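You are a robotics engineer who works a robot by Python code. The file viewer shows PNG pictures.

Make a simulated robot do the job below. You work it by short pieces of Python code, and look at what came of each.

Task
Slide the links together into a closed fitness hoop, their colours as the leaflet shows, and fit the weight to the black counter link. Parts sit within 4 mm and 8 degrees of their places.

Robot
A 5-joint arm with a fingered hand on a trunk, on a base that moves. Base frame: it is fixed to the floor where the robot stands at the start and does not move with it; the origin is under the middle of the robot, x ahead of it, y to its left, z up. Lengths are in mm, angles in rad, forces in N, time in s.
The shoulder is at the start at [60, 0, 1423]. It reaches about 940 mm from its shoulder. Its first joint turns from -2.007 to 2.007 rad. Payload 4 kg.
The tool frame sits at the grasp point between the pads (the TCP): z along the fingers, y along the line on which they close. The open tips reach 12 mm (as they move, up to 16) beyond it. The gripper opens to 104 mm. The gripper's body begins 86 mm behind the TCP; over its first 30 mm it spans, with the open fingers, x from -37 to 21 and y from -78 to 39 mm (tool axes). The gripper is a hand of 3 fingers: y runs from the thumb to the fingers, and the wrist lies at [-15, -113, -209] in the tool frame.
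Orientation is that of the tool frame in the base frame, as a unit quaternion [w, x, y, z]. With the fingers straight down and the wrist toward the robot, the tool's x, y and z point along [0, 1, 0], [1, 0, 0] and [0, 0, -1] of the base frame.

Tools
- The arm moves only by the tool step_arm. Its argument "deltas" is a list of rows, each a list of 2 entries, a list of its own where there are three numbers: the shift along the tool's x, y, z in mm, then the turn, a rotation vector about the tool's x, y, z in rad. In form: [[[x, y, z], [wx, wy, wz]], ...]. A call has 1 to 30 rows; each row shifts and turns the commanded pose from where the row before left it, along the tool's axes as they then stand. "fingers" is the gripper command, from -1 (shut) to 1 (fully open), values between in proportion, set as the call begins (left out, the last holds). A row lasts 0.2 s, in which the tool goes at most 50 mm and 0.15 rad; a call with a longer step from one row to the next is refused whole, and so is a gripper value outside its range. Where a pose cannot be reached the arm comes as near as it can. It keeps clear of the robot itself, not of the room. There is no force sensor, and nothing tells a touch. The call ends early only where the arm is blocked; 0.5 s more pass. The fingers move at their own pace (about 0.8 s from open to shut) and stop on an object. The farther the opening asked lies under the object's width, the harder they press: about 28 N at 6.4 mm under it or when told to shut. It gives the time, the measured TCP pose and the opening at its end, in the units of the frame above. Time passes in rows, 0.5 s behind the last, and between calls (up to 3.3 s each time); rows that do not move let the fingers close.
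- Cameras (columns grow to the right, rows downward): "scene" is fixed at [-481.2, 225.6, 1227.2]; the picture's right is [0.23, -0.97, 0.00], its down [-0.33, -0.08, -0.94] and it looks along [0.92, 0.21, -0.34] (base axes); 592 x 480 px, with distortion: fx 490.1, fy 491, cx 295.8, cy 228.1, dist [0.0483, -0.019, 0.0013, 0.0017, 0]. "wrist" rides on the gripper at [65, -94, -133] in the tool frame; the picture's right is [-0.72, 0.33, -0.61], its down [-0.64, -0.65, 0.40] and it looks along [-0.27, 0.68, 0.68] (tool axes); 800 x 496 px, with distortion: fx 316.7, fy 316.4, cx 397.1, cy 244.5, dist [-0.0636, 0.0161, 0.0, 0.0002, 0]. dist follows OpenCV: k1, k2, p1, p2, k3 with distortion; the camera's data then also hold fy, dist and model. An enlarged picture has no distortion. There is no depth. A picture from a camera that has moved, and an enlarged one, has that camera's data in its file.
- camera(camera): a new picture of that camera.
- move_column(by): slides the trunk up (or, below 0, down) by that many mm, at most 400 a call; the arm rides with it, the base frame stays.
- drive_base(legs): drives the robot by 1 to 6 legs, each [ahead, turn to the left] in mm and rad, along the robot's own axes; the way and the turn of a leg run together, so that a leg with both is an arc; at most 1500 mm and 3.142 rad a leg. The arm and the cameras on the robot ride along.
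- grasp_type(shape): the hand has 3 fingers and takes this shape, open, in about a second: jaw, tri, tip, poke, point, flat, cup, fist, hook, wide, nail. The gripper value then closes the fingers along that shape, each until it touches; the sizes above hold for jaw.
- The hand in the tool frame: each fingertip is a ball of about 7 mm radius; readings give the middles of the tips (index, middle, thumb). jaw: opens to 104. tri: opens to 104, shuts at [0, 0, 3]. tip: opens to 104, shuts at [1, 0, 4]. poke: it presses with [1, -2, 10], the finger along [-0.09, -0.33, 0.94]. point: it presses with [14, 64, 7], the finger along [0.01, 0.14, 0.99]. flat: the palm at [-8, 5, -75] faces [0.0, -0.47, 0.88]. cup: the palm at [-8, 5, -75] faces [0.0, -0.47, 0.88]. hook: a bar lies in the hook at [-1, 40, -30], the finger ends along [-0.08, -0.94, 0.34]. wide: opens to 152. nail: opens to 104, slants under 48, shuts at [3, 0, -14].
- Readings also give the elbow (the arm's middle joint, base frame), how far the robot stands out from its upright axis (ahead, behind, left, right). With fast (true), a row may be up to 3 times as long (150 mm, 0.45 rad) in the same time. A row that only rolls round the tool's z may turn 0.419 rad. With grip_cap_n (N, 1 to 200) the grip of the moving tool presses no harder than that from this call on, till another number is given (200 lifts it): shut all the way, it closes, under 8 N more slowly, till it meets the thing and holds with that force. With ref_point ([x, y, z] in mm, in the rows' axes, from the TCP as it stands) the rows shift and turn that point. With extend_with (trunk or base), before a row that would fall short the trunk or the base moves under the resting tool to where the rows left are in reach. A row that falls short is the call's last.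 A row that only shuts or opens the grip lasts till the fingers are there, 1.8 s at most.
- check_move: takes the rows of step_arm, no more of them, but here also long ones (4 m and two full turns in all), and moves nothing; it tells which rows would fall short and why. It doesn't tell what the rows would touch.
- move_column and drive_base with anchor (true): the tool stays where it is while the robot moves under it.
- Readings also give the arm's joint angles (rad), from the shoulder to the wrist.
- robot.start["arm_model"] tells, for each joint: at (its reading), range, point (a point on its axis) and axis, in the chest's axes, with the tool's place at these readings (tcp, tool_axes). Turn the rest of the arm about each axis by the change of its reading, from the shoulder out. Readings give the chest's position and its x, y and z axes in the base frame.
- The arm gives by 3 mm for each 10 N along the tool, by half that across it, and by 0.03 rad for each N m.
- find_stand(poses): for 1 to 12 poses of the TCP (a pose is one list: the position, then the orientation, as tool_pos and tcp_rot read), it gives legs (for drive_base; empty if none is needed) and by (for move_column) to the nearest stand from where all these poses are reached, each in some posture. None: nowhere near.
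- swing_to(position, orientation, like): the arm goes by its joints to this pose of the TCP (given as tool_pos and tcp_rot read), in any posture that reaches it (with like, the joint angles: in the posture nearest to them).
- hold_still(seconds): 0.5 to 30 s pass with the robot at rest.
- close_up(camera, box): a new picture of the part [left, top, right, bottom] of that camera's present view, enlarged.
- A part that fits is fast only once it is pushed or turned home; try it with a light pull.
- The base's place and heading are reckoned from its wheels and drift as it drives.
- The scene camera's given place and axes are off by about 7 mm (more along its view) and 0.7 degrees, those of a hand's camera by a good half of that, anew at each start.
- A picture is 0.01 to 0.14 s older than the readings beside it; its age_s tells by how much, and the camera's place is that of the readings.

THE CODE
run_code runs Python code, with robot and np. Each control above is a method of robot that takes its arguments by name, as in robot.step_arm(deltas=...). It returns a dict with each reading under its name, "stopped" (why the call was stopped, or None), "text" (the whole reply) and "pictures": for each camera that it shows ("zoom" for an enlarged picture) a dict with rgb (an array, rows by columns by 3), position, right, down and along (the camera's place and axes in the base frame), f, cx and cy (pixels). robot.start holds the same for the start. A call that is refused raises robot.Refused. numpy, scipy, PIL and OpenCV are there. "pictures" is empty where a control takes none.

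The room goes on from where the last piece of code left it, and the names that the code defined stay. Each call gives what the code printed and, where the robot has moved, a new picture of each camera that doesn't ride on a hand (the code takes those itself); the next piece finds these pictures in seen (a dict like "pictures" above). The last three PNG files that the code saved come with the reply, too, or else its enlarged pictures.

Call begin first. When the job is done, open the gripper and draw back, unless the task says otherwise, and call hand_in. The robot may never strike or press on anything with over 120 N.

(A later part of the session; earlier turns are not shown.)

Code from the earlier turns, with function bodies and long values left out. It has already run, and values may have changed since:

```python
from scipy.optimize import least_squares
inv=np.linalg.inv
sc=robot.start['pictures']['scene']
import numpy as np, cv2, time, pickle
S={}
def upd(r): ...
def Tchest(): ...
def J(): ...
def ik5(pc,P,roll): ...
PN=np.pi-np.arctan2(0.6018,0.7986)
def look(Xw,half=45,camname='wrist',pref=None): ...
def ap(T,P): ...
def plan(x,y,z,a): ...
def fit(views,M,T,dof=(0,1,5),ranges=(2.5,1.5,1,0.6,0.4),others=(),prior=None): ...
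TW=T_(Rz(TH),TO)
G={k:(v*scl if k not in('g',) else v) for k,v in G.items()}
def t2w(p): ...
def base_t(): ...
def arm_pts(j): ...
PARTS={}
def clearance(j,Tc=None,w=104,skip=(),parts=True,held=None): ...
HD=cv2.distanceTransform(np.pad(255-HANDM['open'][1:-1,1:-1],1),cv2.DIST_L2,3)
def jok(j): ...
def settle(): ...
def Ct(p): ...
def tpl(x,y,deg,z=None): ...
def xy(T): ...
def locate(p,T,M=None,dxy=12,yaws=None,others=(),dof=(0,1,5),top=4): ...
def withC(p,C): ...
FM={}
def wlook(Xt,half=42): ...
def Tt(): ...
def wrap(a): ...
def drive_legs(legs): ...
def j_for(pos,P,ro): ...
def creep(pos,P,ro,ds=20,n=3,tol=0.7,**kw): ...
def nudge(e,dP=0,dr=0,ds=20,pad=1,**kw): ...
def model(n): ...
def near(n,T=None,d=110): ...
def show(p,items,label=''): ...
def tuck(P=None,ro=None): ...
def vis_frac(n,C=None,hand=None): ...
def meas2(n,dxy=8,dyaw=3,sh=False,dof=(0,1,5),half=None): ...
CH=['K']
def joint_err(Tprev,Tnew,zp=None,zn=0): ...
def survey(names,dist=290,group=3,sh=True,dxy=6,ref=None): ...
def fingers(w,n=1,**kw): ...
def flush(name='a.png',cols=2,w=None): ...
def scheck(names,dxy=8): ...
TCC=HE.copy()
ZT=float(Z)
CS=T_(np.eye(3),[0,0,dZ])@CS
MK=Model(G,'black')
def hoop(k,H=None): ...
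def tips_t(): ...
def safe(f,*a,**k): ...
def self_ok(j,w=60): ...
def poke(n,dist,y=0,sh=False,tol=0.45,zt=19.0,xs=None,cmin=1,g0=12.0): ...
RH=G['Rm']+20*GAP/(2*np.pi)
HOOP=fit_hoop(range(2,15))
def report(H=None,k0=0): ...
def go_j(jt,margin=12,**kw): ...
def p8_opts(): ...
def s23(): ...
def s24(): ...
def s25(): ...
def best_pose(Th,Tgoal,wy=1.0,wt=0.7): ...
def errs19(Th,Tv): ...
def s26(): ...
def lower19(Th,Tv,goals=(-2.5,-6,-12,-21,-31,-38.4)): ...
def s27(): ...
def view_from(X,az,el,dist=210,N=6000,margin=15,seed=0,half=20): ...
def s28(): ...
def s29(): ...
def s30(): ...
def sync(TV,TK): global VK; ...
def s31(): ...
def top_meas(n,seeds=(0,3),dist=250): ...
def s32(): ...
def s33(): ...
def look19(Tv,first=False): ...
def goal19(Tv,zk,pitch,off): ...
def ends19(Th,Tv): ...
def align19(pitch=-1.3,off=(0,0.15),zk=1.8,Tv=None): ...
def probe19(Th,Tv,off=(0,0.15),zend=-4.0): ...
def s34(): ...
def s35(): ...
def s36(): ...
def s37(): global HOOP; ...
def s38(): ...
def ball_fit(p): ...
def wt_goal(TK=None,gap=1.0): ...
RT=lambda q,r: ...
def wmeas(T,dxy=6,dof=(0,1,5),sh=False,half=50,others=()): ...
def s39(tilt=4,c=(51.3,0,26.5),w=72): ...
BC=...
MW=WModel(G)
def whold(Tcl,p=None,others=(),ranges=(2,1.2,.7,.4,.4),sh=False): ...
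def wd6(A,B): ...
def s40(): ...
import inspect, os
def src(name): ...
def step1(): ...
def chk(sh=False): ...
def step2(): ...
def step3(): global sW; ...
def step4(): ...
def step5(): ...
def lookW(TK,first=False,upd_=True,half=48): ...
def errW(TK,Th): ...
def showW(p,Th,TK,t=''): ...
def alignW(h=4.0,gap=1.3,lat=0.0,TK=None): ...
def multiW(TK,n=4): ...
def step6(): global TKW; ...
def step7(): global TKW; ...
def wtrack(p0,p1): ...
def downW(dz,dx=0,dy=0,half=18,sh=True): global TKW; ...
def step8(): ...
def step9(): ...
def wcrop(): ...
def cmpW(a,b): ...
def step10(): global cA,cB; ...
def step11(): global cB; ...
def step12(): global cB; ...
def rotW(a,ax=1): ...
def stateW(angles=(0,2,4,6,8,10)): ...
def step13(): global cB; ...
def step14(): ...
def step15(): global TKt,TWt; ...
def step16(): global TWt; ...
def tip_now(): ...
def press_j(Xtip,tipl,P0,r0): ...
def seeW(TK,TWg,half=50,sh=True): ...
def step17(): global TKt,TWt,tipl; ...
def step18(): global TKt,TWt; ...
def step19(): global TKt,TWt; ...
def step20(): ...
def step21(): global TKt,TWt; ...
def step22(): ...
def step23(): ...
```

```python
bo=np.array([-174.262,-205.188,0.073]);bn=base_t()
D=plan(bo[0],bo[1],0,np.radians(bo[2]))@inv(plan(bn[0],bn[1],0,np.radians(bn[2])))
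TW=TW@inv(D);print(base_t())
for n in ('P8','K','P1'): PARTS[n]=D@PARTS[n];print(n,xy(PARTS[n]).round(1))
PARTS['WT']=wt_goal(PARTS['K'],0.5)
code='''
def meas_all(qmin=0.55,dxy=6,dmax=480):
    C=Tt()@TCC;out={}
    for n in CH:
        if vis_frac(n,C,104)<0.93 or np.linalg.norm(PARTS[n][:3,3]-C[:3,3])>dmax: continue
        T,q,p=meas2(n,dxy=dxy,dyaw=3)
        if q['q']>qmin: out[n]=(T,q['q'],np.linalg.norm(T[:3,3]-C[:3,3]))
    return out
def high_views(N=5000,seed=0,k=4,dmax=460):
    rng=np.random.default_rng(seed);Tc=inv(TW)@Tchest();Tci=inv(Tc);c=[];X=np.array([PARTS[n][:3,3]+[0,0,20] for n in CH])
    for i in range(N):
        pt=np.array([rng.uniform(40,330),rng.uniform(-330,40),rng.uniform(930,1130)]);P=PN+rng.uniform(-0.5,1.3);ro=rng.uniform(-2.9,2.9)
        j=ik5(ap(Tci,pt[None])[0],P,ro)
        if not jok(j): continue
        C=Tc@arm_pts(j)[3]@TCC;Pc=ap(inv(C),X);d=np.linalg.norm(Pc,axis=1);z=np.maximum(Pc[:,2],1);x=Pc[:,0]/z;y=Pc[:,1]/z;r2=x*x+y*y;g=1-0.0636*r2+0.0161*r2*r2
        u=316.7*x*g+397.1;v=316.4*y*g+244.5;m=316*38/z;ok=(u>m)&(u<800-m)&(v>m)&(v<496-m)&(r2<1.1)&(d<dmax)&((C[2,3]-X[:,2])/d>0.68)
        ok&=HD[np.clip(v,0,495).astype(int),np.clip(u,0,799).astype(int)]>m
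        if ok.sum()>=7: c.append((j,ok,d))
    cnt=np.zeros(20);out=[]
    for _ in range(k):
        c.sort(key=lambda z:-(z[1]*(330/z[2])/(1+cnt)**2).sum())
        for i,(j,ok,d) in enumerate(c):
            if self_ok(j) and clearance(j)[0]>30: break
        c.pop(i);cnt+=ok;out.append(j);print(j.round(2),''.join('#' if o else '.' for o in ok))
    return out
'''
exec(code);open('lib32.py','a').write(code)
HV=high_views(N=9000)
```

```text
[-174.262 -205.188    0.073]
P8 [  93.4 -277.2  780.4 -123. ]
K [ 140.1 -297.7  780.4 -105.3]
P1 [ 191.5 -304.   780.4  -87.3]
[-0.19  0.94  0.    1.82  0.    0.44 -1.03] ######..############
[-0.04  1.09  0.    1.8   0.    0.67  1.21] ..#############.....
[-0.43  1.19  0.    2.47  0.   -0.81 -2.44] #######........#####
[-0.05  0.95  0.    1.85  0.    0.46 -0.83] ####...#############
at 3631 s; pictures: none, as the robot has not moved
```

```python
code='''
def merge(obs):
    """planar poses of the links from several views, each view free by a small affine change"""
    names=CH;x0=np.array([xy(PARTS[n])[[0,1,3]] for n in names]);c0=x0[:,:2].mean(0);nv=len(obs)
    def r(x):
        Q=x[:60].reshape(20,3);V=x[60:].reshape(nv,6);out=[]
        for o,v in zip(obs,V):
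            for n,(T,q,d) in o.items():
                i=names.index(n);m=xy(T)[[0,1,3]];u=(m[:2]-c0)/165;w=(q/0.8)*(330/d)
                mm=m[:2]+v[:2]+v[2]*np.array([-u[1],u[0]])+v[3]*u+v[4]*np.array([u[0],-u[1]])+v[5]*u[::-1]
                out+=list((mm-Q[i,:2])*w/0.3)+[wrap(m[2]+np.degrees(v[2]/165)-Q[i,2])*w/0.35]
            out+=[v[0]/3,v[1]/3,v[2]/1.5,v[3]/0.8,v[4]/0.4,v[5]/0.4]
        out+=list(((Q-x0)*0.01).ravel());return np.array(out)
    s=least_squares(r,np.r_[x0.ravel(),np.zeros(6*nv)],loss='soft_l1');Q=s.x[:60].reshape(20,3)
    print('views',s.x[60:].reshape(nv,6).round(1).tolist(),'rms %.2f'%np.sqrt(np.mean(s.fun**2)),'seen',[sum(n in o for o in obs) for n in names])
    for n,q in zip(names,Q): PARTS[n]=tpl(*q)
    PARTS['WT']=wt_goal(PARTS['K'],0.5)
def full_survey(views,sh=True):
    obs=[];fingers(104)
    for i,j in enumerate(views):
        go_j(j,margin=20);settle();obs.append(meas_all())
        if sh and i==0: show(wlook(np.r_[HOOP[:2],ZT+20],215),[],'ring')
    merge(obs);return obs
def ring_fit():
    def r(x): 
        out=[]
        for i,n in enumerate(CH):
            D=xy(inv(plan(x[0],x[1],ZT,np.radians(x[2]+18*i))@plan(x[3],0,0,0))@PARTS[n]);out+=[D[0],D[1]]
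        return out
    return least_squares(r,np.r_[HOOP,RH]).x
def report2(R0=165.0):
    global HOOP,RH
    x=ring_fit();HOOP=tuple(x[:3].round(2));RH=float(x[3]);print('hoop',x.round(2))
    for i,n in enumerate(CH):
        D=xy(inv(hoop(i))@PARTS[n]);e=joint_err(PARTS[CH[i-1]],PARTS[n],0);DK=xy(inv(PARTS['K']@plan(-R0,0,0,0)@plan(0,0,0,np.radians(18*i))@plan(R0,0,0,0))@PARTS[n])
        print('%2d %-4s rad %5.1f along %5.1f yaw %5.1f | joint %5.2f %5.2f bend %5.2f | from K %5.1f %5.1f'%(i,n,*D[[0,1,3]],e[0],e[1],e[3],DK[0],DK[1]))
'''
exec(code);open('lib32.py','a').write(code)
obs=safe(full_survey,[HV[0],HV[3],HV[2],HV[1]]);report2();flush()
```

```text
views [[0.1, 0.5, 0.1, -0.0, 0.0, 0.0], [-0.7, -0.4, 0.1, -0.0, 0.0, 0.0], [0.1, -0.2, -0.2, -0.0, -0.1, -0.0], [0.5, 0.0, 0.0, 0.1, -0.0, 0.0]] rms 0.14 seen [3, 3, 4, 4, 4, 3, 2, 2, 3, 3, 3, 2, 3, 3, 3, 3, 3, 2, 3, 3]
hoop [ 182.57 -138.   -104.81  166.03]
 0 K    rad  -1.2 along  -0.1 yaw  -0.7 | joint -0.47 -0.09 bend -0.39 | from K  -0.0   0.0
 1 P1   rad  -0.3 along  -0.5 yaw  -0.4 | joint  0.46 -0.00 bend  0.22 | from K   0.3  -0.4
 2 V1   rad   0.1 along  -0.9 yaw  -0.2 | joint  0.38  0.26 bend  0.29 | from K   0.2  -0.6
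 3 P2   rad   0.2 along  -1.7 yaw  -0.2 | joint  0.35 -0.06 bend -0.01 | from K  -0.1  -1.0
 4 W1   rad  -0.0 along  -1.4 yaw  -0.3 | joint  0.06  0.93 bend -0.10 | from K  -0.7  -0.2
 5 P5   rad   0.0 along  -1.1 yaw  -0.5 | joint  0.13  0.93 bend -0.19 | from K  -0.8   0.6
 6 V2   rad   0.3 along  -0.6 yaw  -0.4 | joint  0.16  1.22 bend  0.09 | from K  -0.5   1.7
 7 P3   rad   0.2 along   0.0 yaw   0.1 | joint -0.13  1.36 bend  0.43 | from K  -0.3   2.9
 8 W3   rad   0.8 along   0.3 yaw  -1.4 | joint  0.01  1.06 bend -1.44 | from K   0.6   3.6
 9 P4   rad   1.7 along   0.4 yaw  -0.4 | joint -0.10  1.15 bend  0.97 | from K   2.0   4.0
10 V3   rad   1.3 along   0.1 yaw   2.0 | joint  0.08  0.91 bend  2.38 | from K   2.1   3.8
11 P6   rad   0.0 along   0.3 yaw   0.5 | joint -0.05  1.09 bend -1.47 | from K   1.5   4.1
12 W2   rad   0.3 along   0.7 yaw  -1.1 | joint -0.08  0.97 bend -1.60 | from K   2.2   4.2
13 P10  rad   1.2 along   1.0 yaw  -0.3 | joint -0.04  1.20 bend  0.77 | from K   3.6   4.1
14 V5   rad   0.8 along   0.8 yaw   1.9 | joint -0.08  0.87 bend  2.25 | from K   3.5   3.4
15 P7   rad  -0.9 along   0.5 yaw   1.5 | joint -0.33  0.43 bend -0.41 | from K   2.0   2.6
16 W4   rad  -1.3 along   0.9 yaw  -0.6 | joint -0.01  0.59 bend -2.08 | from K   1.5   2.4
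17 P9   rad  -1.0 along   0.8 yaw  -0.0 | joint -0.36  0.25 bend  0.53 | from K   1.6   1.8
18 V4   rad  -1.1 along   0.6 yaw  -0.2 | joint -0.41  0.06 bend -0.14 | from K   1.1   1.1
19 P8   rad  -1.2 along   0.3 yaw  -0.3 | joint -0.34 -0.02 bend -0.09 | from K   0.6   0.5
at 3692 s; pictures: scene, a.png
```

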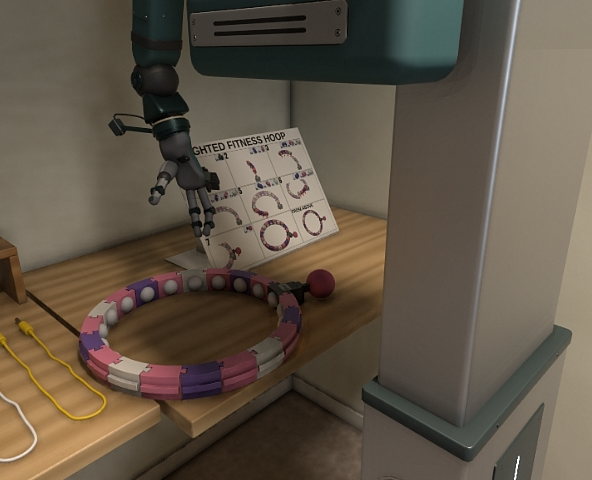

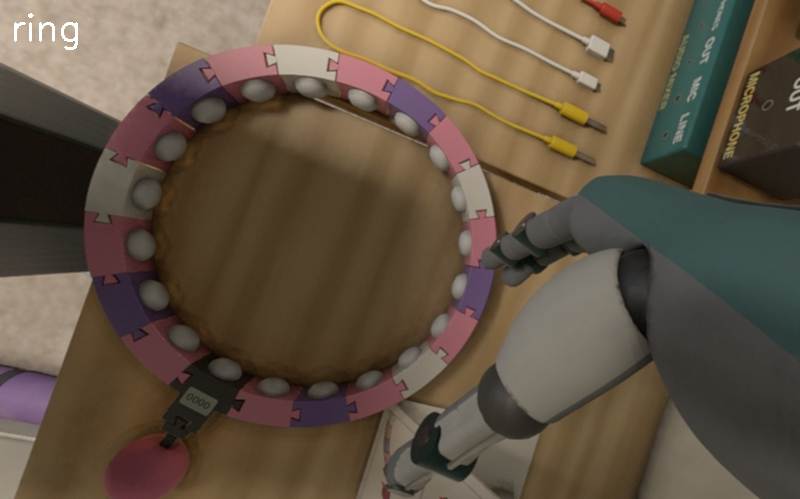

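```python
def step24():
    global TW
    o={}
    for k in CH:
        p=look(t2w(PARTS[k][:3,3]+[0,0,20]),45,'scene',pref=withC(sc,TW@CS));T,q=locate(p,PARTS[k],model(k),dxy=12,yaws=np.radians([-3,0,3]),others=near(k),top=2);o[k]=((xy(T)-xy(PARTS[k]))[[0,1,3]],q['q'])
    E=np.array([o[k][0] for k in CH]);print(np.median(E,0).round(2),E.std(0).round(2));return E
E_=safe(step24)
from PIL import Image
a=robot.close_up(camera='scene',box=[70,240,350,420])['pictures']['zoom']['rgb'];Image.fromarray(np.clip(a*1.25,0,255).astype(np.uint8)).save('b.png')
a=robot.close_up(camera='scene',box=[225,165,345,265])['pictures']['zoom']['rgb'];Image.fromarray(np.clip(a*1.25,0,255).astype(np.uint8)).save('c.png')
```

```text
[ 9.59 -2.07 -0.89] [1.99 2.29 0.34]
at 3707 s; pictures: b.png, c.png
```

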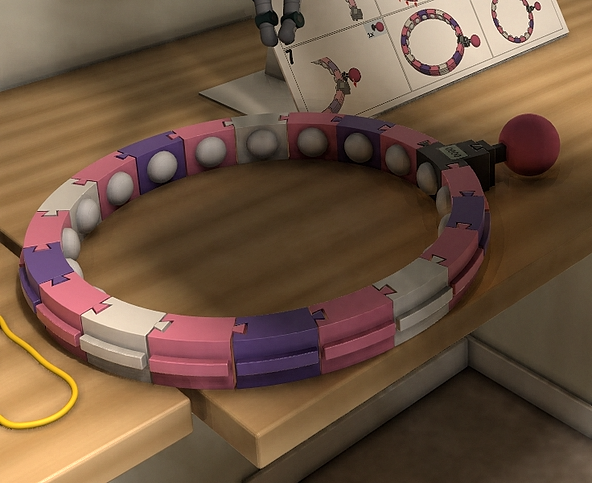

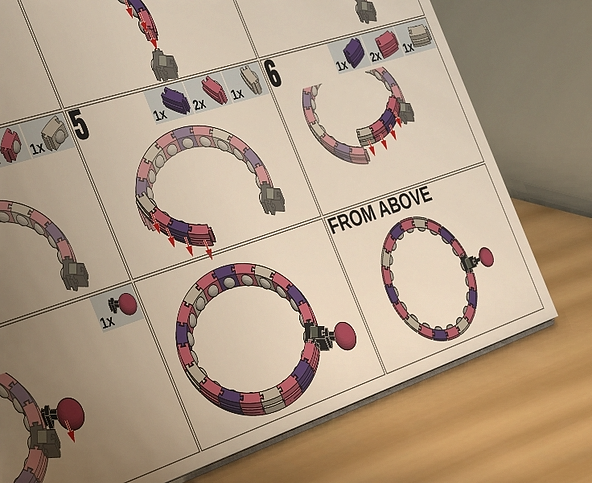

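```python
P_=np.array([xy(PARTS[k])[:2] for k in CH]);Q_=P_+E_[:,:2]-[2,-0.5]
def rr(x): return (P_@plan(0,0,0,x[2])[:2,:2].T+x[:2]-Q_).ravel()
s_=least_squares(rr,[0,0,0],loss='soft_l1');D=plan(s_.x[0],s_.x[1],0,s_.x[2]);print(s_.x[:2],np.degrees(s_.x[2]),np.abs(s_.fun).max())
for n in PARTS: PARTS[n]=D@PARTS[n]
TW=TW@inv(D);x=ring_fit();HOOP=tuple(x[:3].round(2));print(x.round(2),base_t())
a=robot.close_up(camera='scene',box=[294,200,334,244])['pictures']['zoom']['rgb'];Image.fromarray(np.clip(a*1.3,0,255).astype(np.uint8)).save('b.png')
a=robot.close_up(camera='scene',box=[254,213,304,255])['pictures']['zoom']['rgb'];Image.fromarray(np.clip(a*1.3,0,255).astype(np.uint8)).save('c.png')
```

```text
[10.12   1.509] -0.9731077514207964 1.4124554044014417
[ 190.32 -139.58 -105.78  166.03] [-168.348 -200.461   -0.9  ]
at 3710 s; pictures: b.png, c.png
```

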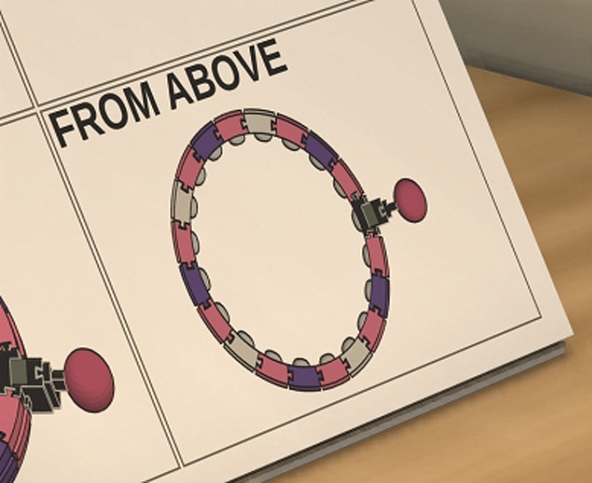

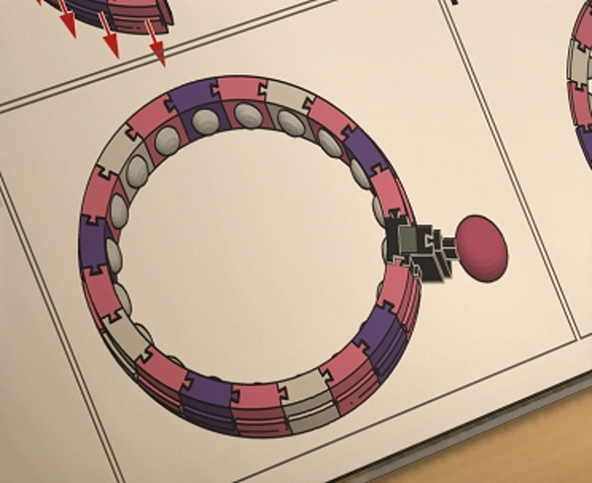

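```python
code='''
def relK(refs=('V4','P9','V1')):
    out={}
    for n in ('K','P8','P1')+tuple(refs):
        if vis_frac(n,None,min(FM))<0.5: continue
        T,q,p=meas2(n,dxy=5,dyaw=3)
        if q['q']>0.5: out[n]=T
    return out
'''
exec(code);open('lib32.py','a').write(code)
def step25():
    global XP,xP
    X=ap(PARTS['K'],np.array([[32,-15.9-7-8,28.]]))[0];XP=X
    j,xP,T=press_j(X+[0,0,55],tipl,2.155,0.108);print(j.round(2),xP,clearance(j,w=104))
    go_j(j_for(T[:3,3]+[0,0,25],*xP),margin=15)
    upd(robot.grasp_type(shape='poke'));settle();creep(T[:3,3],*xP,n=1);settle()
    o=relK();print({n:(xy(o[n])-xy(PARTS[n]))[[0,1,3]].round(1).tolist() for n in o})
    show(wlook(PARTS['K'][:3,3]+[0,0,20],100),[(model(n),o[n]) for n in o],'');return o
o25=safe(step25);flush()
```

```text
[ 0.57  1.83  0.    2.21  0.   -1.88  0.11] [2.155 0.108] (20.603693881445647, 'V4')
{'K': [-0.7, -0.9, 0.1], 'P8': [-0.4, -1.0, 0.1], 'P1': [-0.1, -1.2, -0.0], 'V4': [-0.4, -1.1, 0.2], 'V1': [0.2, -1.1, 0.3]}
at 3718 s; pictures: scene, a.png
```

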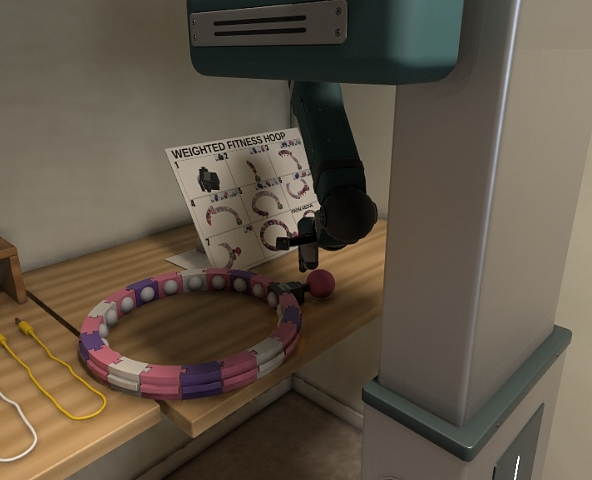

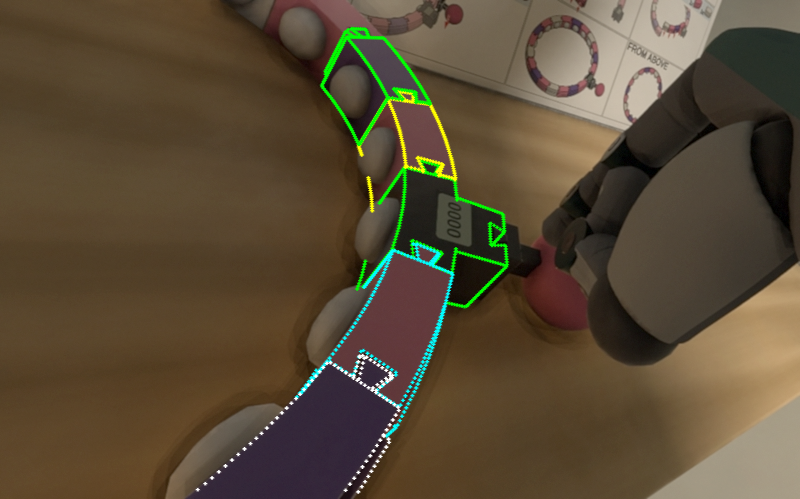

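```python
def step26():
    global o26
    X=ap(o25['K'],np.array([[32,-15.9-7-6,28.]]))[0]
    pos=Tt()[:3,3]+X-tip_now();j=j_for(pos,*xP);print(j.round(2),jok(j),clearance(j,w=6,skip=('table','K','P8','WT')),clearance(j,w=6,skip=('table','K','P8')))
    assert jok(j) and clearance(j,w=6,skip=('table','K','P8','WT'))[0]>5
    creep(pos+[0,0,20],*xP,n=1,ds=12);creep(pos,*xP,n=2,ds=6,tol=1.0);settle()
    o26=relK();print({n:(xy(o26[n])-xy(PARTS[n]))[[0,1,3]].round(2).tolist() for n in o26})
    print('tips in K',ap(inv(o26['K']),tips_t()).round(1))
    show(wlook(ap(PARTS['K'],np.array([[25,-10,25.]]))[0],55),[],'')
safe(step26);flush()
```

```text
[ 0.57  1.95  0.    2.01  0.   -1.81  0.11] True (13.178434344454221, 'V4') (-1.6608536272979393, 'WT')
{'K': [-0.52, -0.39, -0.18], 'P8': [-0.17, -0.59, -0.03], 'P1': [0.18, -0.77, 0.0], 'V4': [-0.41, -0.58, 0.24], 'V1': [0.32, -0.55, 0.14]}
tips in K [[ 32.6 -28.8  28.6]
 [ 39.5 -53.6  72.6]
 [ 25.1 -45.3  68.4]]
at 3722 s; pictures: scene, a.png
```

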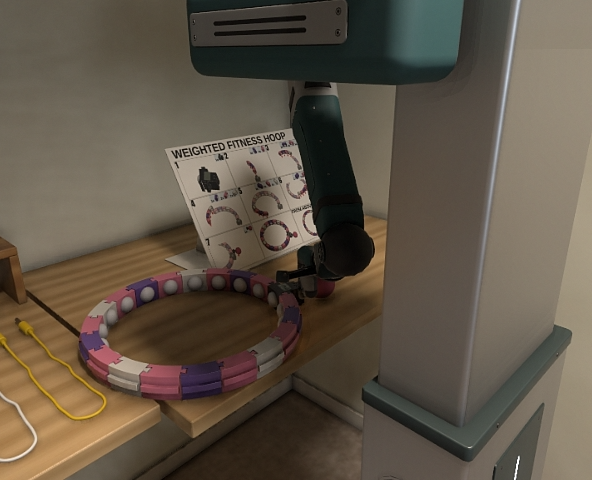

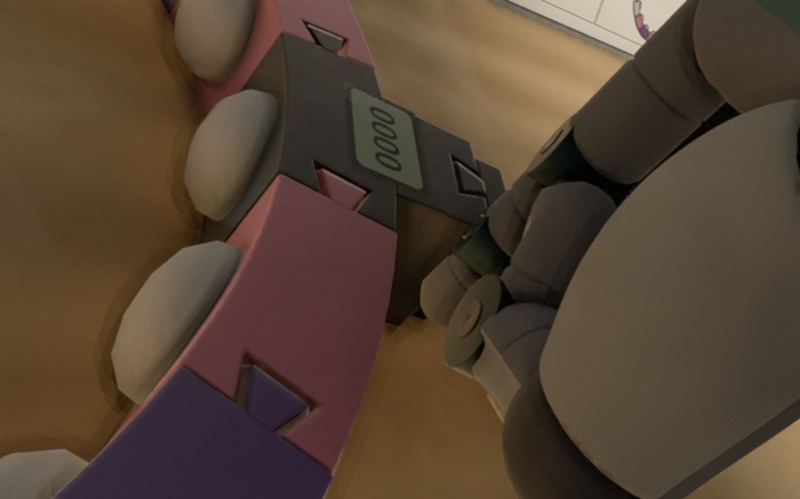

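```python
def step27(steps):
    ey=o26['K'][:3,1]
    for s in steps:
        nudge(ey*s,ds=1.0);settle();o=relK(('V4',))
        A=o26['V4']@inv(o['V4']);d={n:xy(inv(o26[n])@A@o[n])[[0,1,3]] for n in ('K','P8','P1') if n in o and n in o26}
        dK=xy(inv(o26['K'])@o['K'])[[0,1,3]];gap=-15.9-7-ap(inv(o26['K']),tips_t())[0][1]
        print('gap %.1f'%gap,'K abs',dK.round(2),{n:d[n].round(2).tolist() for n in d})
        if min(dK[2],d['K'][2])>0.4 or d['K'][1]>0.8 or gap<-2.5: break
    show(wlook(ap(PARTS['K'],np.array([[25,-10,25.]]))[0],45),[],'')
safe(step27,[3,1.2,0.8,0.7,0.6,0.6]);flush()
```

```text
gap 3.5 K abs [-0.19  0.96  0.19] {'K': [0.54, 1.25, 0.04], 'P8': [0.17, 0.28, -0.08], 'P1': [0.55, 0.54, 0.26]}
at 3724 s; pictures: scene, a.png
```

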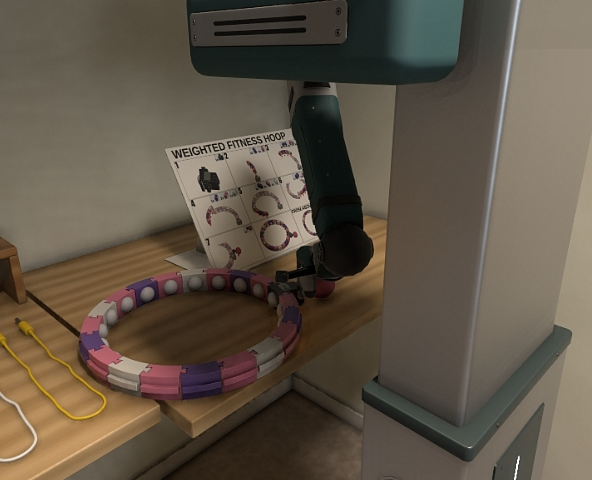

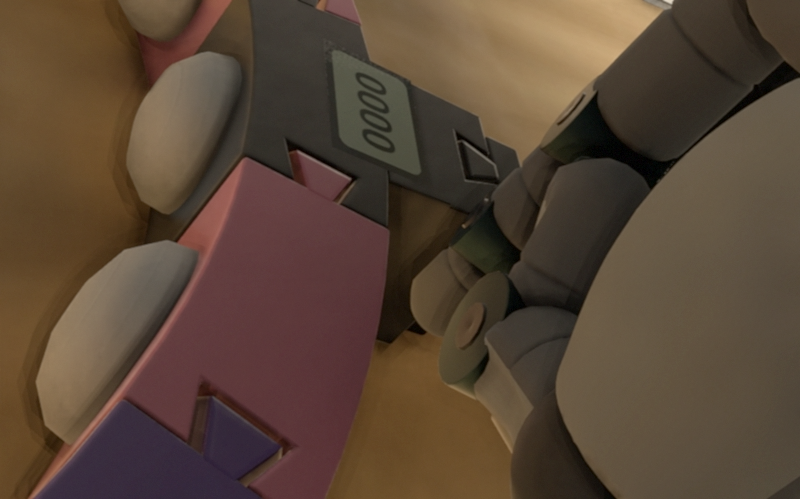

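```python
def step27(steps,ymax=0.5,gmin=-1.6):
    ey=o26['K'][:3,1]
    for s in steps:
        nudge(ey*s,ds=1.0);settle();o=relK(('V4',))
        d={n:xy(inv(o26[n])@o[n])[[0,1,3]] for n in o if n in o26}
        gap=-15.9-7-ap(inv(o26['K']),tips_t())[0][1]
        print('gap %.1f'%gap,{n:d[n].round(2).tolist() for n in d})
        if d['K'][2]>ymax or gap<gmin: break
    show(wlook(ap(PARTS['K'],np.array([[25,-10,25.]]))[0],45),[],'')
safe(step27,[1.5,1.0,0.7,0.6,0.6]);flush()
```

```text
gap 1.1 {'K': [0.1, 1.83, 0.42], 'P8': [-0.11, 0.59, -0.27], 'P1': [0.81, 1.56, -0.1], 'V4': [-0.37, 0.22, 0.02]}
gap 1.1 {'K': [0.14, -0.1, 0.05], 'P8': [0.09, -0.75, 0.08], 'P1': [-0.63, -1.05, -0.24], 'V4': [0.31, -0.44, -0.01]}
gap 0.7 {'K': [0.1, -0.06, -0.04], 'P8': [0.06, -0.77, 0.03], 'P1': [-0.65, -1.03, -0.24], 'V4': [0.29, -0.46, -0.01]}
gap 1.7 {'K': [-0.02, 0.95, 0.17], 'P8': [-0.22, -0.12, 0.02], 'P1': [-0.16, 0.4, 0.15], 'V4': [-0.19, -0.33, -0.04]}
gap 0.1 {'K': [-0.05, 0.91, 0.17], 'P8': [-0.25, -0.18, 0.01], 'P1': [-0.2, 0.39, 0.16], 'V4': [-0.18, -0.42, -0.05]}
at 3730 s; pictures: scene, a.png
```

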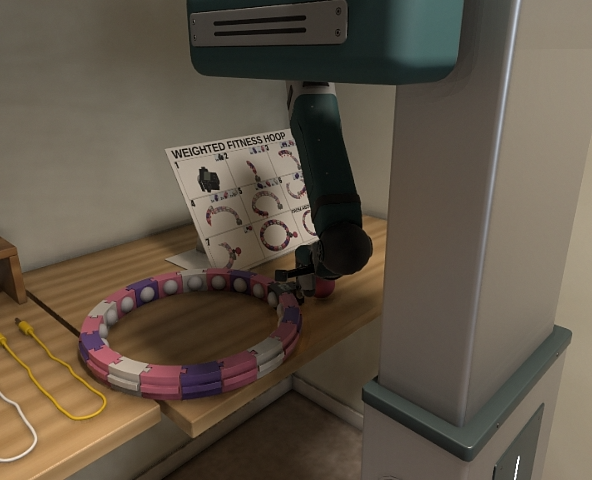

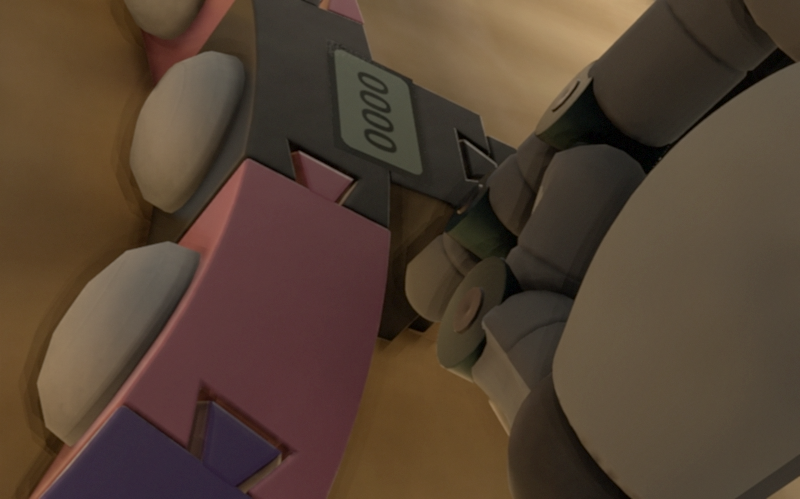

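```python
safe(step27,[0.7,0.6,0.6],0.5,-1.4);flush()
```

```text
gap 0.3 {'K': [-0.06, 0.69, 0.06], 'P8': [-0.21, -0.58, 0.3], 'P1': [-0.22, 0.07, -0.2], 'V4': [0.04, -0.62, -0.12]}
gap -1.1 {'K': [-0.1, 3.03, 0.6], 'P8': [-0.32, 0.76, 1.23], 'P1': [0.15, 2.43, -0.02], 'V4': [0.06, -0.17, 0.31]}
at 3732 s; pictures: scene, a.png
```

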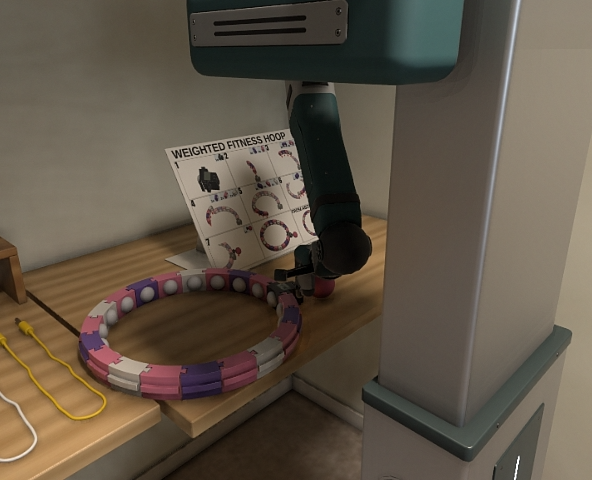

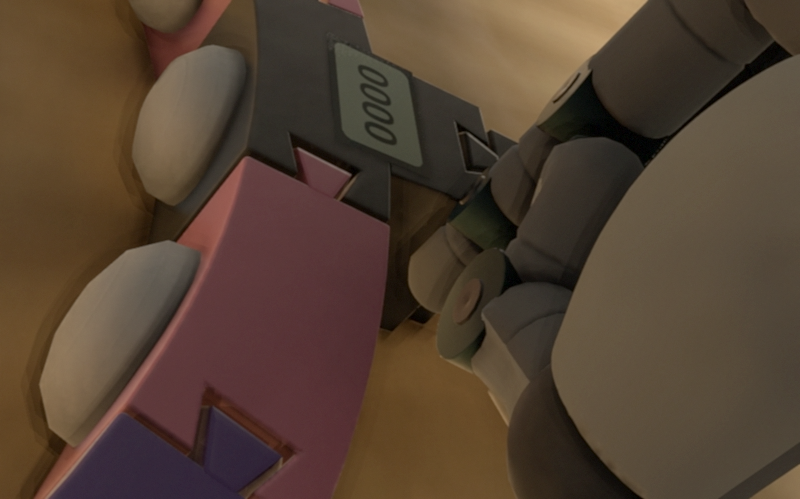

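```python
def step28():
    nudge(-o26['K'][:3,1]*6,ds=3);nudge([0,0,30],ds=10);nudge([0,0,60],ds=20)
    upd(robot.grasp_type(shape='jaw'));settle()
    return full_survey([HV[1],HV[2],HV[3],HV[0]],sh=False)
obs=safe(step28);report2(165.4);flush()
```

```text
views [[0.6, -0.0, 0.2, -0.4, -0.0, -0.1], [-0.2, 0.0, -0.3, -0.0, -0.0, -0.0], [-0.2, 0.4, 0.1, 0.1, 0.0, 0.0], [-0.2, -0.4, 0.0, 0.3, 0.1, 0.1]] rms 0.15 seen [3, 3, 4, 4, 4, 3, 2, 2, 3, 3, 3, 3, 3, 3, 3, 3, 3, 2, 3, 3]
hoop [ 190.63 -139.67 -105.57  166.09]
 0 K    rad  -1.5 along   1.2 yaw  -0.4 | joint -0.15  1.16 bend -1.05 | from K   0.0   0.0
 1 P1   rad  -0.3 along   0.7 yaw  -0.4 | joint  0.50 -0.06 bend  0.01 | from K   0.4  -0.6
 2 V1   rad   0.5 along   0.2 yaw  -0.4 | joint  0.37  0.16 bend -0.00 | from K   0.5  -1.0
 3 P2   rad   0.3 along  -0.6 yaw  -0.3 | joint -0.44  0.01 bend  0.09 | from K  -0.4  -1.5
 4 W1   rad  -0.1 along  -1.3 yaw  -0.3 | joint -0.31  0.01 bend -0.08 | from K  -1.2  -1.7
 5 P5   rad  -0.4 along  -1.7 yaw  -0.4 | joint -0.17  0.18 bend -0.02 | from K  -1.9  -1.5
 6 V2   rad  -0.3 along  -1.2 yaw  -0.6 | joint  0.15  1.02 bend -0.23 | from K  -2.0  -0.3
 7 P3   rad  -0.4 along  -0.5 yaw  -0.1 | joint -0.15  1.30 bend  0.50 | from K  -1.9   1.2
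 8 W3   rad   0.2 along  -0.0 yaw  -1.6 | joint  0.02  1.11 bend -1.47 | from K  -1.0   2.4
 9 P4   rad   1.3 along   0.2 yaw  -0.6 | joint -0.09  1.13 bend  0.98 | from K   0.5   3.1
10 V3   rad   1.0 along   0.0 yaw   1.8 | joint  0.07  0.96 bend  2.39 | from K   0.9   3.3
11 P6   rad  -0.1 along   0.3 yaw   0.3 | joint -0.01  1.03 bend -1.48 | from K   0.6   3.7
12 W2   rad   0.4 along   0.7 yaw  -1.3 | joint -0.03  1.05 bend -1.60 | from K   1.7   4.0
13 P10  rad   1.5 along   0.9 yaw  -0.5 | joint -0.03  1.26 bend  0.82 | from K   3.5   3.9
14 V5   rad   1.3 along   0.6 yaw   1.7 | joint -0.04  0.82 bend  2.11 | from K   3.8   3.1
15 P7   rad  -0.4 along   0.2 yaw   1.2 | joint -0.43  0.49 bend -0.41 | from K   2.5   2.1
16 W4   rad  -0.7 along   0.4 yaw  -0.8 | joint -0.03  0.61 bend -2.03 | from K   2.4   1.5
17 P9   rad  -0.4 along   0.2 yaw  -0.2 | joint -0.38  0.35 bend  0.55 | from K   2.5   0.6
18 V4   rad  -0.8 along  -0.2 yaw   0.1 | joint -0.42  0.00 bend  0.36 | from K   1.8  -0.5
19 P8   rad  -1.3 along   0.2 yaw   0.7 | joint -0.16  0.80 bend  0.57 | from K   0.8  -0.6
at 3755 s; pictures: scene, a.png
```

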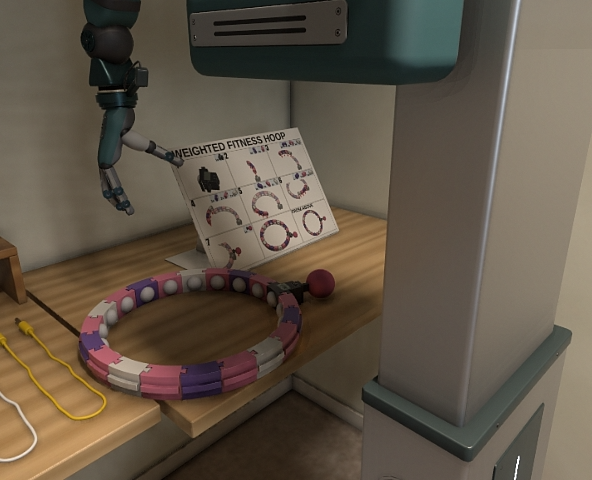

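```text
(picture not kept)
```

```python
def step29():
    for n,d in (('V5',-3.0),):
        safe_=poke(n,d,sh=True)
safe(step29);flush()
```

```text
!! out of reach, approached as far as the arm can: row 3 (row 3: the arm would meet the robot's body; short by 6.0 mm and 0.0 rad)
 poked V5 asked -3.0 moved -3.1 turn -0.3 steps 6 touch at gap 2.9253326961487063 shift on the way down 0.2
at 3771 s; pictures: scene, a.png
```

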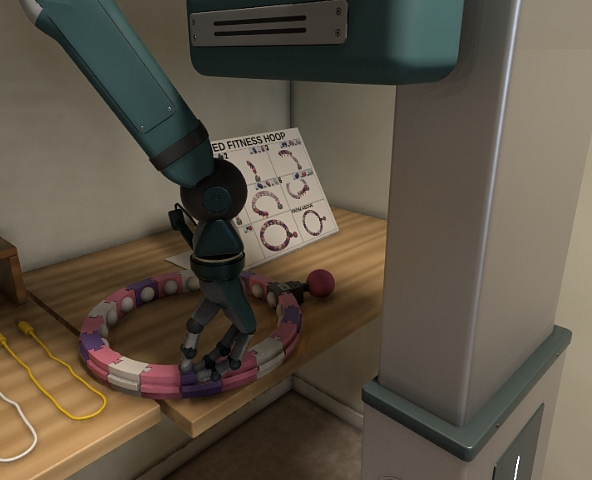

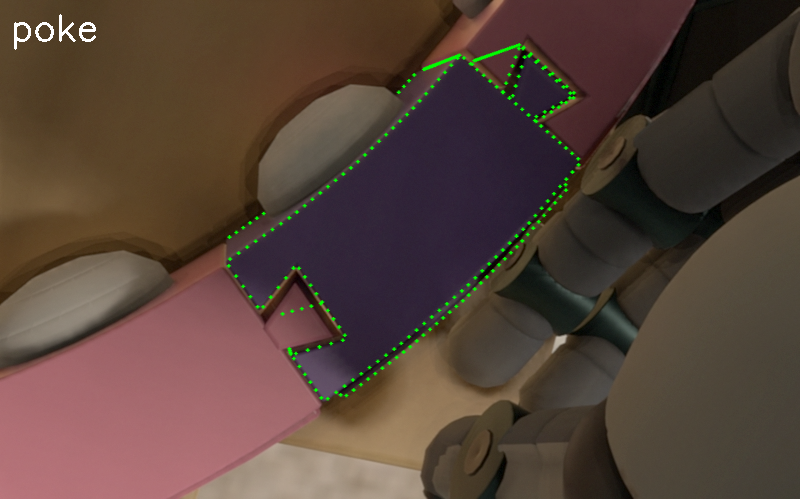

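```python
def step30():
    print((tips_t()-[0,0,ZT]).round(1),J().round(2),clearance(J(),w=6))
    nudge([25,0,12],ds=10);nudge([50,0,40],ds=20);print((tips_t()-[0,0,ZT]).round(1))
    return full_survey([HV[2],HV[3],HV[0],HV[1]],sh=False)
obs=safe(step30);report2(165.4);flush()
```

```text
[[ 27.4 -26.1  61.3]
 [ 11.7 -20.   61.2]
 [ 27.1  -8.8  75.1]] [-1.    1.44  0.    2.26  0.   -0.56  2.95] (22.19315393918738, 'V5')
[[101.5 -31.8 113.1]
 [ 87.5 -22.5 113.1]
 [105.1 -14.9 126.9]]
views [[-0.5, -0.3, -0.1, 0.0, -0.1, -0.1], [-0.4, -0.6, 0.2, 0.3, 0.0, 0.0], [0.5, 0.2, -0.0, -0.1, 0.0, 0.1], [0.3, 0.7, 0.0, -0.2, 0.0, -0.0]] rms 0.16 seen [3, 3, 4, 4, 4, 3, 2, 2, 3, 3, 3, 3, 3, 3, 3, 1, 3, 3, 3, 3]
hoop [ 191.71 -139.72 -105.57  165.8 ]
 0 K    rad  -1.2 along   0.9 yaw  -0.3 | joint -0.14  1.14 bend -1.09 | from K   0.0  -0.0
 1 P1   rad  -0.2 along   0.5 yaw  -0.3 | joint  0.48 -0.05 bend  0.01 | from K   0.4  -0.6
 2 V1   rad   0.6 along   0.0 yaw  -0.3 | joint  0.41  0.15 bend  0.01 | from K   0.5  -1.0
 3 P2   rad   0.3 along  -0.7 yaw  -0.3 | joint -0.45 -0.01 bend  0.06 | from K  -0.4  -1.5
 4 W1   rad  -0.1 along  -1.3 yaw  -0.3 | joint -0.31  0.02 bend -0.09 | from K  -1.2  -1.7
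 5 P5   rad  -0.4 along  -1.6 yaw  -0.3 | joint -0.15  0.18 bend  0.02 | from K  -1.9  -1.5
 6 V2   rad  -0.2 along  -1.1 yaw  -0.3 | joint  0.31  1.02 bend  0.02 | from K  -1.9  -0.3
 7 P3   rad  -0.2 along  -0.3 yaw  -0.1 | joint -0.04  1.32 bend  0.21 | from K  -1.9   1.2
 8 W3   rad   0.4 along   0.3 yaw  -1.6 | joint -0.01  1.07 bend -1.45 | from K  -1.0   2.3
 9 P4   rad   1.5 along   0.5 yaw  -0.6 | joint -0.09  1.11 bend  0.95 | from K   0.5   3.0
10 V3   rad   1.3 along   0.3 yaw   1.7 | joint  0.04  0.92 bend  2.35 | from K   0.9   3.2
11 P6   rad   0.3 along   0.5 yaw   0.3 | joint -0.05  1.02 bend -1.43 | from K   0.5   3.6
12 W2   rad   0.7 along   0.8 yaw  -1.1 | joint -0.03  1.04 bend -1.42 | from K   1.6   3.9
13 P10  rad   0.8 along   0.6 yaw   2.2 | joint  0.10  0.75 bend  3.27 | from K   2.3   3.5
14 V5   rad  -1.1 along   0.3 yaw   1.6 | joint -0.31  0.25 bend -0.60 | from K   0.9   2.7
15 P7   rad  -1.2 along   0.5 yaw  -0.7 | joint  0.27  0.33 bend -2.25 | from K   1.1   2.4
16 W4   rad  -0.1 along   0.4 yaw  -0.7 | joint  0.37  0.25 bend -0.04 | from K   2.4   1.6
17 P9   rad   0.1 along  -0.1 yaw  -0.2 | joint -0.35  0.13 bend  0.49 | from K   2.5   0.5
18 V4   rad  -0.4 along  -0.5 yaw   0.2 | joint -0.40  0.13 bend  0.43 | from K   1.9  -0.5
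19 P8   rad  -1.0 along  -0.0 yaw   0.7 | joint -0.14  0.85 bend  0.55 | from K   0.8  -0.6
at 3795 s; pictures: scene, a.png
```

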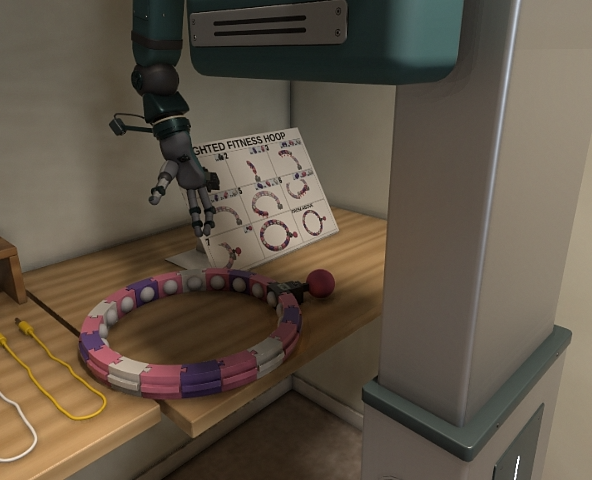

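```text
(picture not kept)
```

```python
code='''
def weight_view(az,el,dist=220,sh=True):
    X=ap(PARTS['K'],np.array([[55,0,25.]]))[0];j=view_from(X,az,el,dist,N=5000,half=62)
    go_j(j,margin=20);settle();return weight_meas(sh)
def weight_meas(sh=True):
    TK,qk,p=meas2('K',dxy=4);p=wlook(ap(TK,np.array([[50,0,25.]]))[0],68);C=Ct(p)
    T0_=wt_goal(TK,0.5);best=None
    for yw in (-3,0,3):
        T=T0_@plan(-4,0,0,np.radians(yw))@plan(4,0,0,0);MW.aim(inv(C)@T)
        T,q=fit([(p,C)],MW,T,dof=(0,1,5),ranges=(2,1.2,.7,.4),others=[(MK,TK)])
        if best is None or q['q']>best[1]['q']: best=(T,q)
    T,q=best;D=inv(wt_goal(TK,0))@T;v=C[:3,3]-T[:3,3]
    print(' view az %.0f el %.0f'%(np.degrees(np.arctan2(v[1],v[0])),np.degrees(np.arcsin(v[2]/np.linalg.norm(v)))),'q',qk['q'],q['q'],'gap, side, yaw',xy(D)[[0,1,3]].round(2),'ball',(ap(D,BC[None])[0]-BC).round(2))
    if sh: show(p,[],'raw');show(p,[(MK,TK),(MW,T)],'fit')
    return TK,T
'''
exec(code);open('lib32.py','a').write(code)
def step31():
    weight_view(74,80);weight_view(120,68,sh=False)
safe(step31);flush()
```

```text
view az 82 el 85 q 0.75 0.46 gap, side, yaw [ 1.19 -0.59 -1.1 ] ball [ 1.15 -1.56  0.  ]
 view az 131 el 72 q 0.74 0.52 gap, side, yaw [ 0.85 -0.65 -2.14] ball [ 0.76 -2.52 -0.  ]
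at 3800 s; pictures: scene, a.png
```

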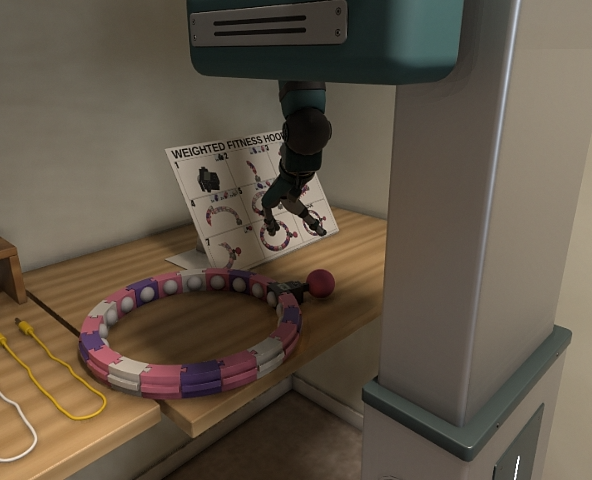

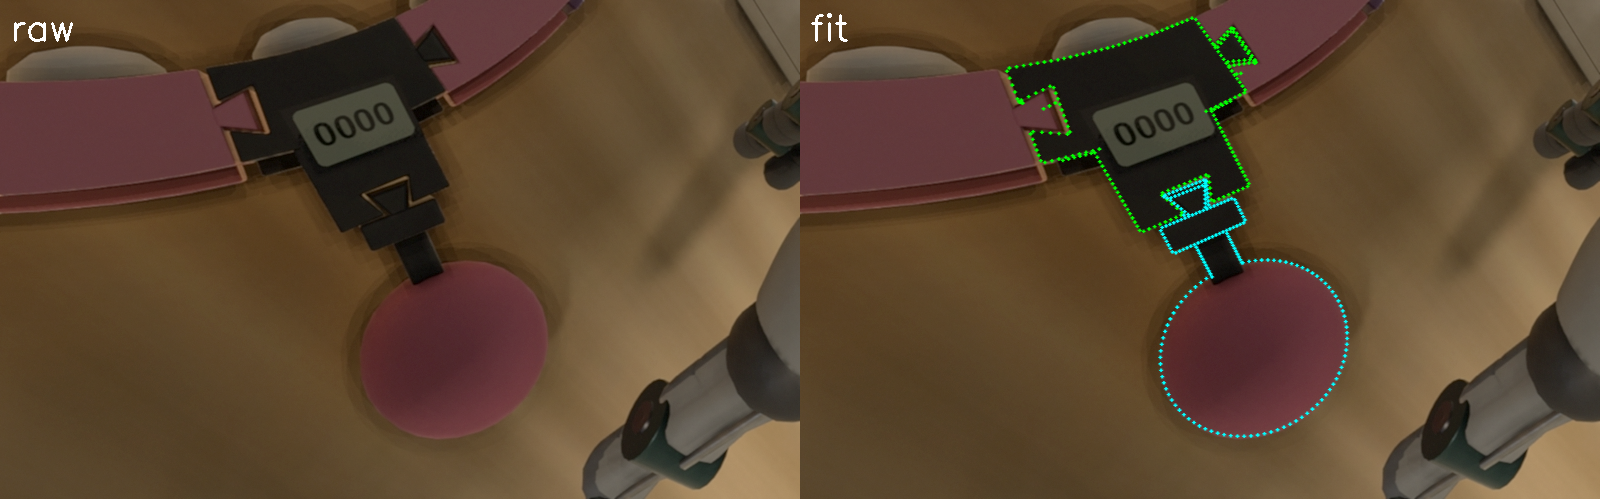

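```python
def step32():
    global xP,o32,TW32
    TK=PARTS['K'];X=ap(TK,np.array([[G['kx']+1+52,-2-28.4-7-6,27.]]))[0]
    j,xP,T=press_j(X,tipl,2.155,0.108);print(j.round(2),xP,clearance(j,w=6,skip=('table','WT')))
    assert jok(j) and clearance(j,w=6,skip=('table','WT'))[0]>10
    jh=j_for(T[:3,3]+[0,0,85],*xP);print(jh.round(2),self_ok(jh),self_ok(j))
    go_j(jh,margin=15)
    upd(robot.grasp_type(shape='poke'));settle();creep(T[:3,3]+[0,0,45],*xP,n=1);settle()
    o32=relK(('V4',));print({n:(xy(o32[n])-xy(PARTS[n]))[[0,1,3]].round(1).tolist() for n in o32})
    X=ap(o32['K'],np.array([[G['kx']+1+52,-2-28.4-7-6,27.]]))[0];pos=Tt()[:3,3]+X-tip_now()
    creep(pos,*xP,n=2,ds=8,tol=1.0);settle()
    o32=relK(('V4',));print({n:(xy(o32[n])-xy(PARTS[n]))[[0,1,3]].round(1).tolist() for n in o32})
    print('tips in K',ap(inv(o32['K']),tips_t()).round(1));TW32=weight_meas()
safe(step32);flush()
```

```text
[ 0.81  1.94  0.    2.    0.   -1.79  0.11] [2.155 0.108] (42.343623572834794, 'K')
[ 0.81  1.74  0.    2.29  0.   -1.88  0.11] True True
{'K': [0.4, 0.5, -0.3], 'P8': [0.1, 0.5, 0.2], 'P1': [0.8, 0.5, -0.3]}
{'K': [0.9, -0.3, 0.4], 'P8': [0.5, -0.1, 0.0], 'P1': [1.8, -0.5, -0.8]}
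tips in K [[ 90.6 -44.4  27.8]
 [ 90.4 -70.   71.6]
 [ 79.8 -58.9  68.2]]
 view az 136 el 42 q 0.73 0.62 gap, side, yaw [ 0.68 -0.68 -4.82] ball [ 0.37 -4.91  0.  ]
at 3810 s; pictures: scene, a.png
```

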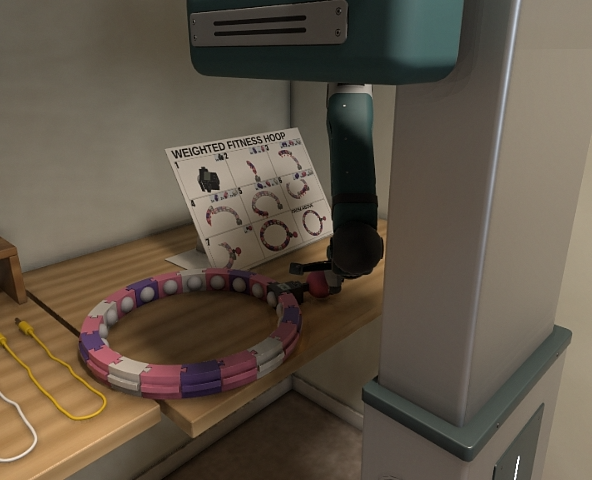

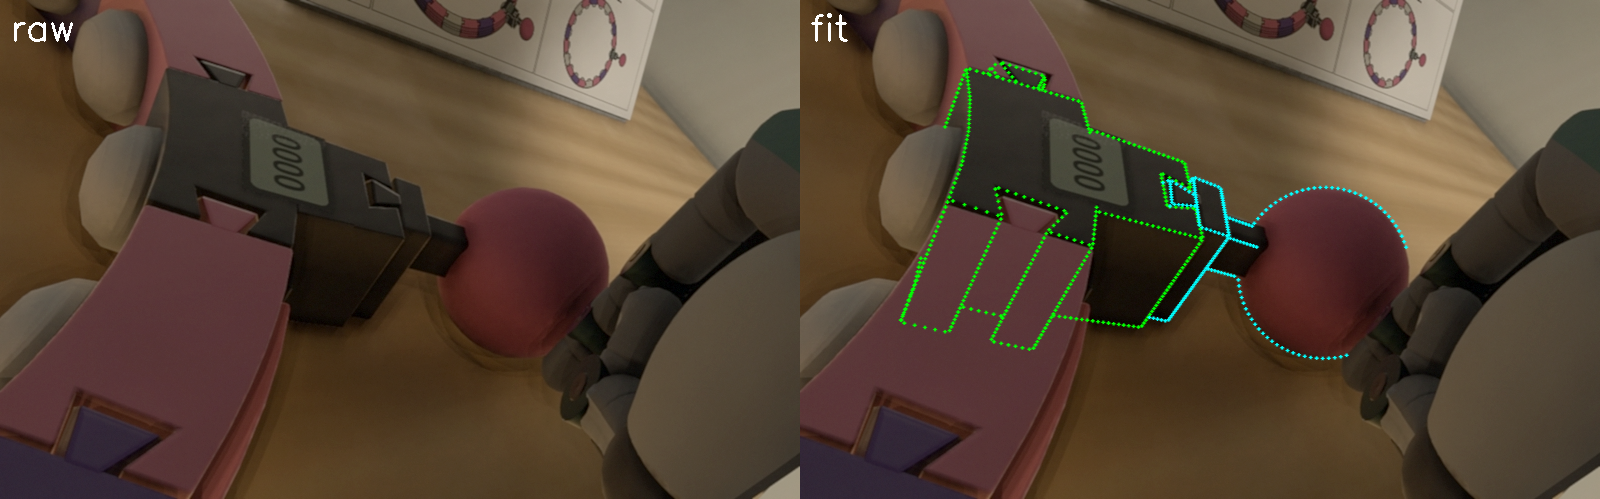

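```python
def ballnow():
    TK,qk,p=meas2('K',dxy=4);p=wlook(ap(TK,np.array([[50,0,25.]]))[0],68);C=Ct(p)
    T=TK@inv(TWl[0])@TWl[1];MW.aim(inv(C)@T)
    T,q=fit([(p,C)],MW,T,dof=(0,1,5),ranges=(2,1.2,.7,.4),others=[(MK,TK)]);TWl[0]=TK;TWl[1]=T
    D=inv(wt_goal(TK,0))@T;return TK,xy(D)[[0,1,3]],(ap(D,BC[None])[0]-BC),q['q']
TWl=list(TW32)
def step33(steps,goal):
    ey=o32['K'][:3,1]
    for s in steps:
        nudge(ey*s,ds=1.0);settle();TK,d,b,q=ballnow()
        print('tip y %.1f'%ap(inv(o32['K']),tips_t())[0][1],'K',xy(inv(o32['K'])@TK)[[0,1,3]].round(2),'joint',d.round(2),'ball',b.round(2),q)
        if b[1]>goal: break
safe(step33,[3.5,1.2,1,0.8,0.8,0.7,0.7,0.6,0.6],-3.7);flush()
```

```text
tip y -41.1 K [-0.14 -1.38 -0.49] joint [ 0.65 -0.76 -2.05] ball [ 0.56 -2.57  0.  ] 0.58
at 3811 s; pictures: scene, a.png
```

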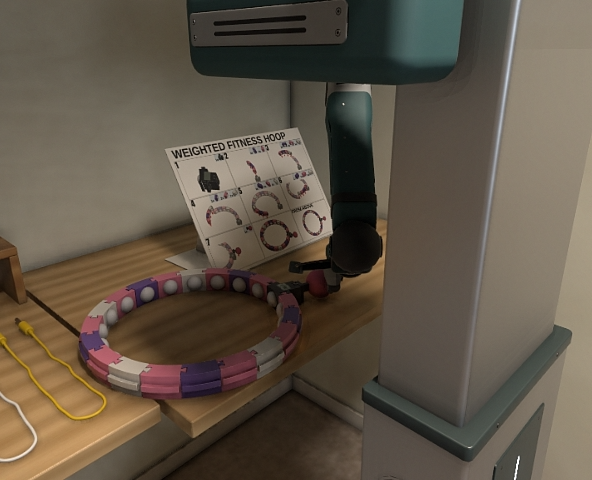

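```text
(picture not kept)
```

```python
def step34():
    nudge(-o32['K'][:3,1]*10,ds=4);nudge([0,0,30],ds=10);nudge([0,0,55],ds=20)
    upd(robot.grasp_type(shape='jaw'));settle();fingers(104)
    weight_view(74,82);weight_view(120,68,sh=False);weight_view(20,68,sh=False)
safe(step34);flush()
```

```text
view az 86 el 86 q 0.75 0.49 gap, side, yaw [ 0.95 -0.3  -0.08] ball [ 0.95 -0.38 -0.  ]
 view az 131 el 72 q 0.75 0.54 gap, side, yaw [ 0.86 -0.5   0.5 ] ball [ 0.87 -0.06  0.  ]
 view az 14 el 71 q 0.79 0.44 gap, side, yaw [ 1.38 -0.84  3.13] ball [ 1.39  1.91 -0.  ]
at 3829 s; pictures: scene, a.png
```

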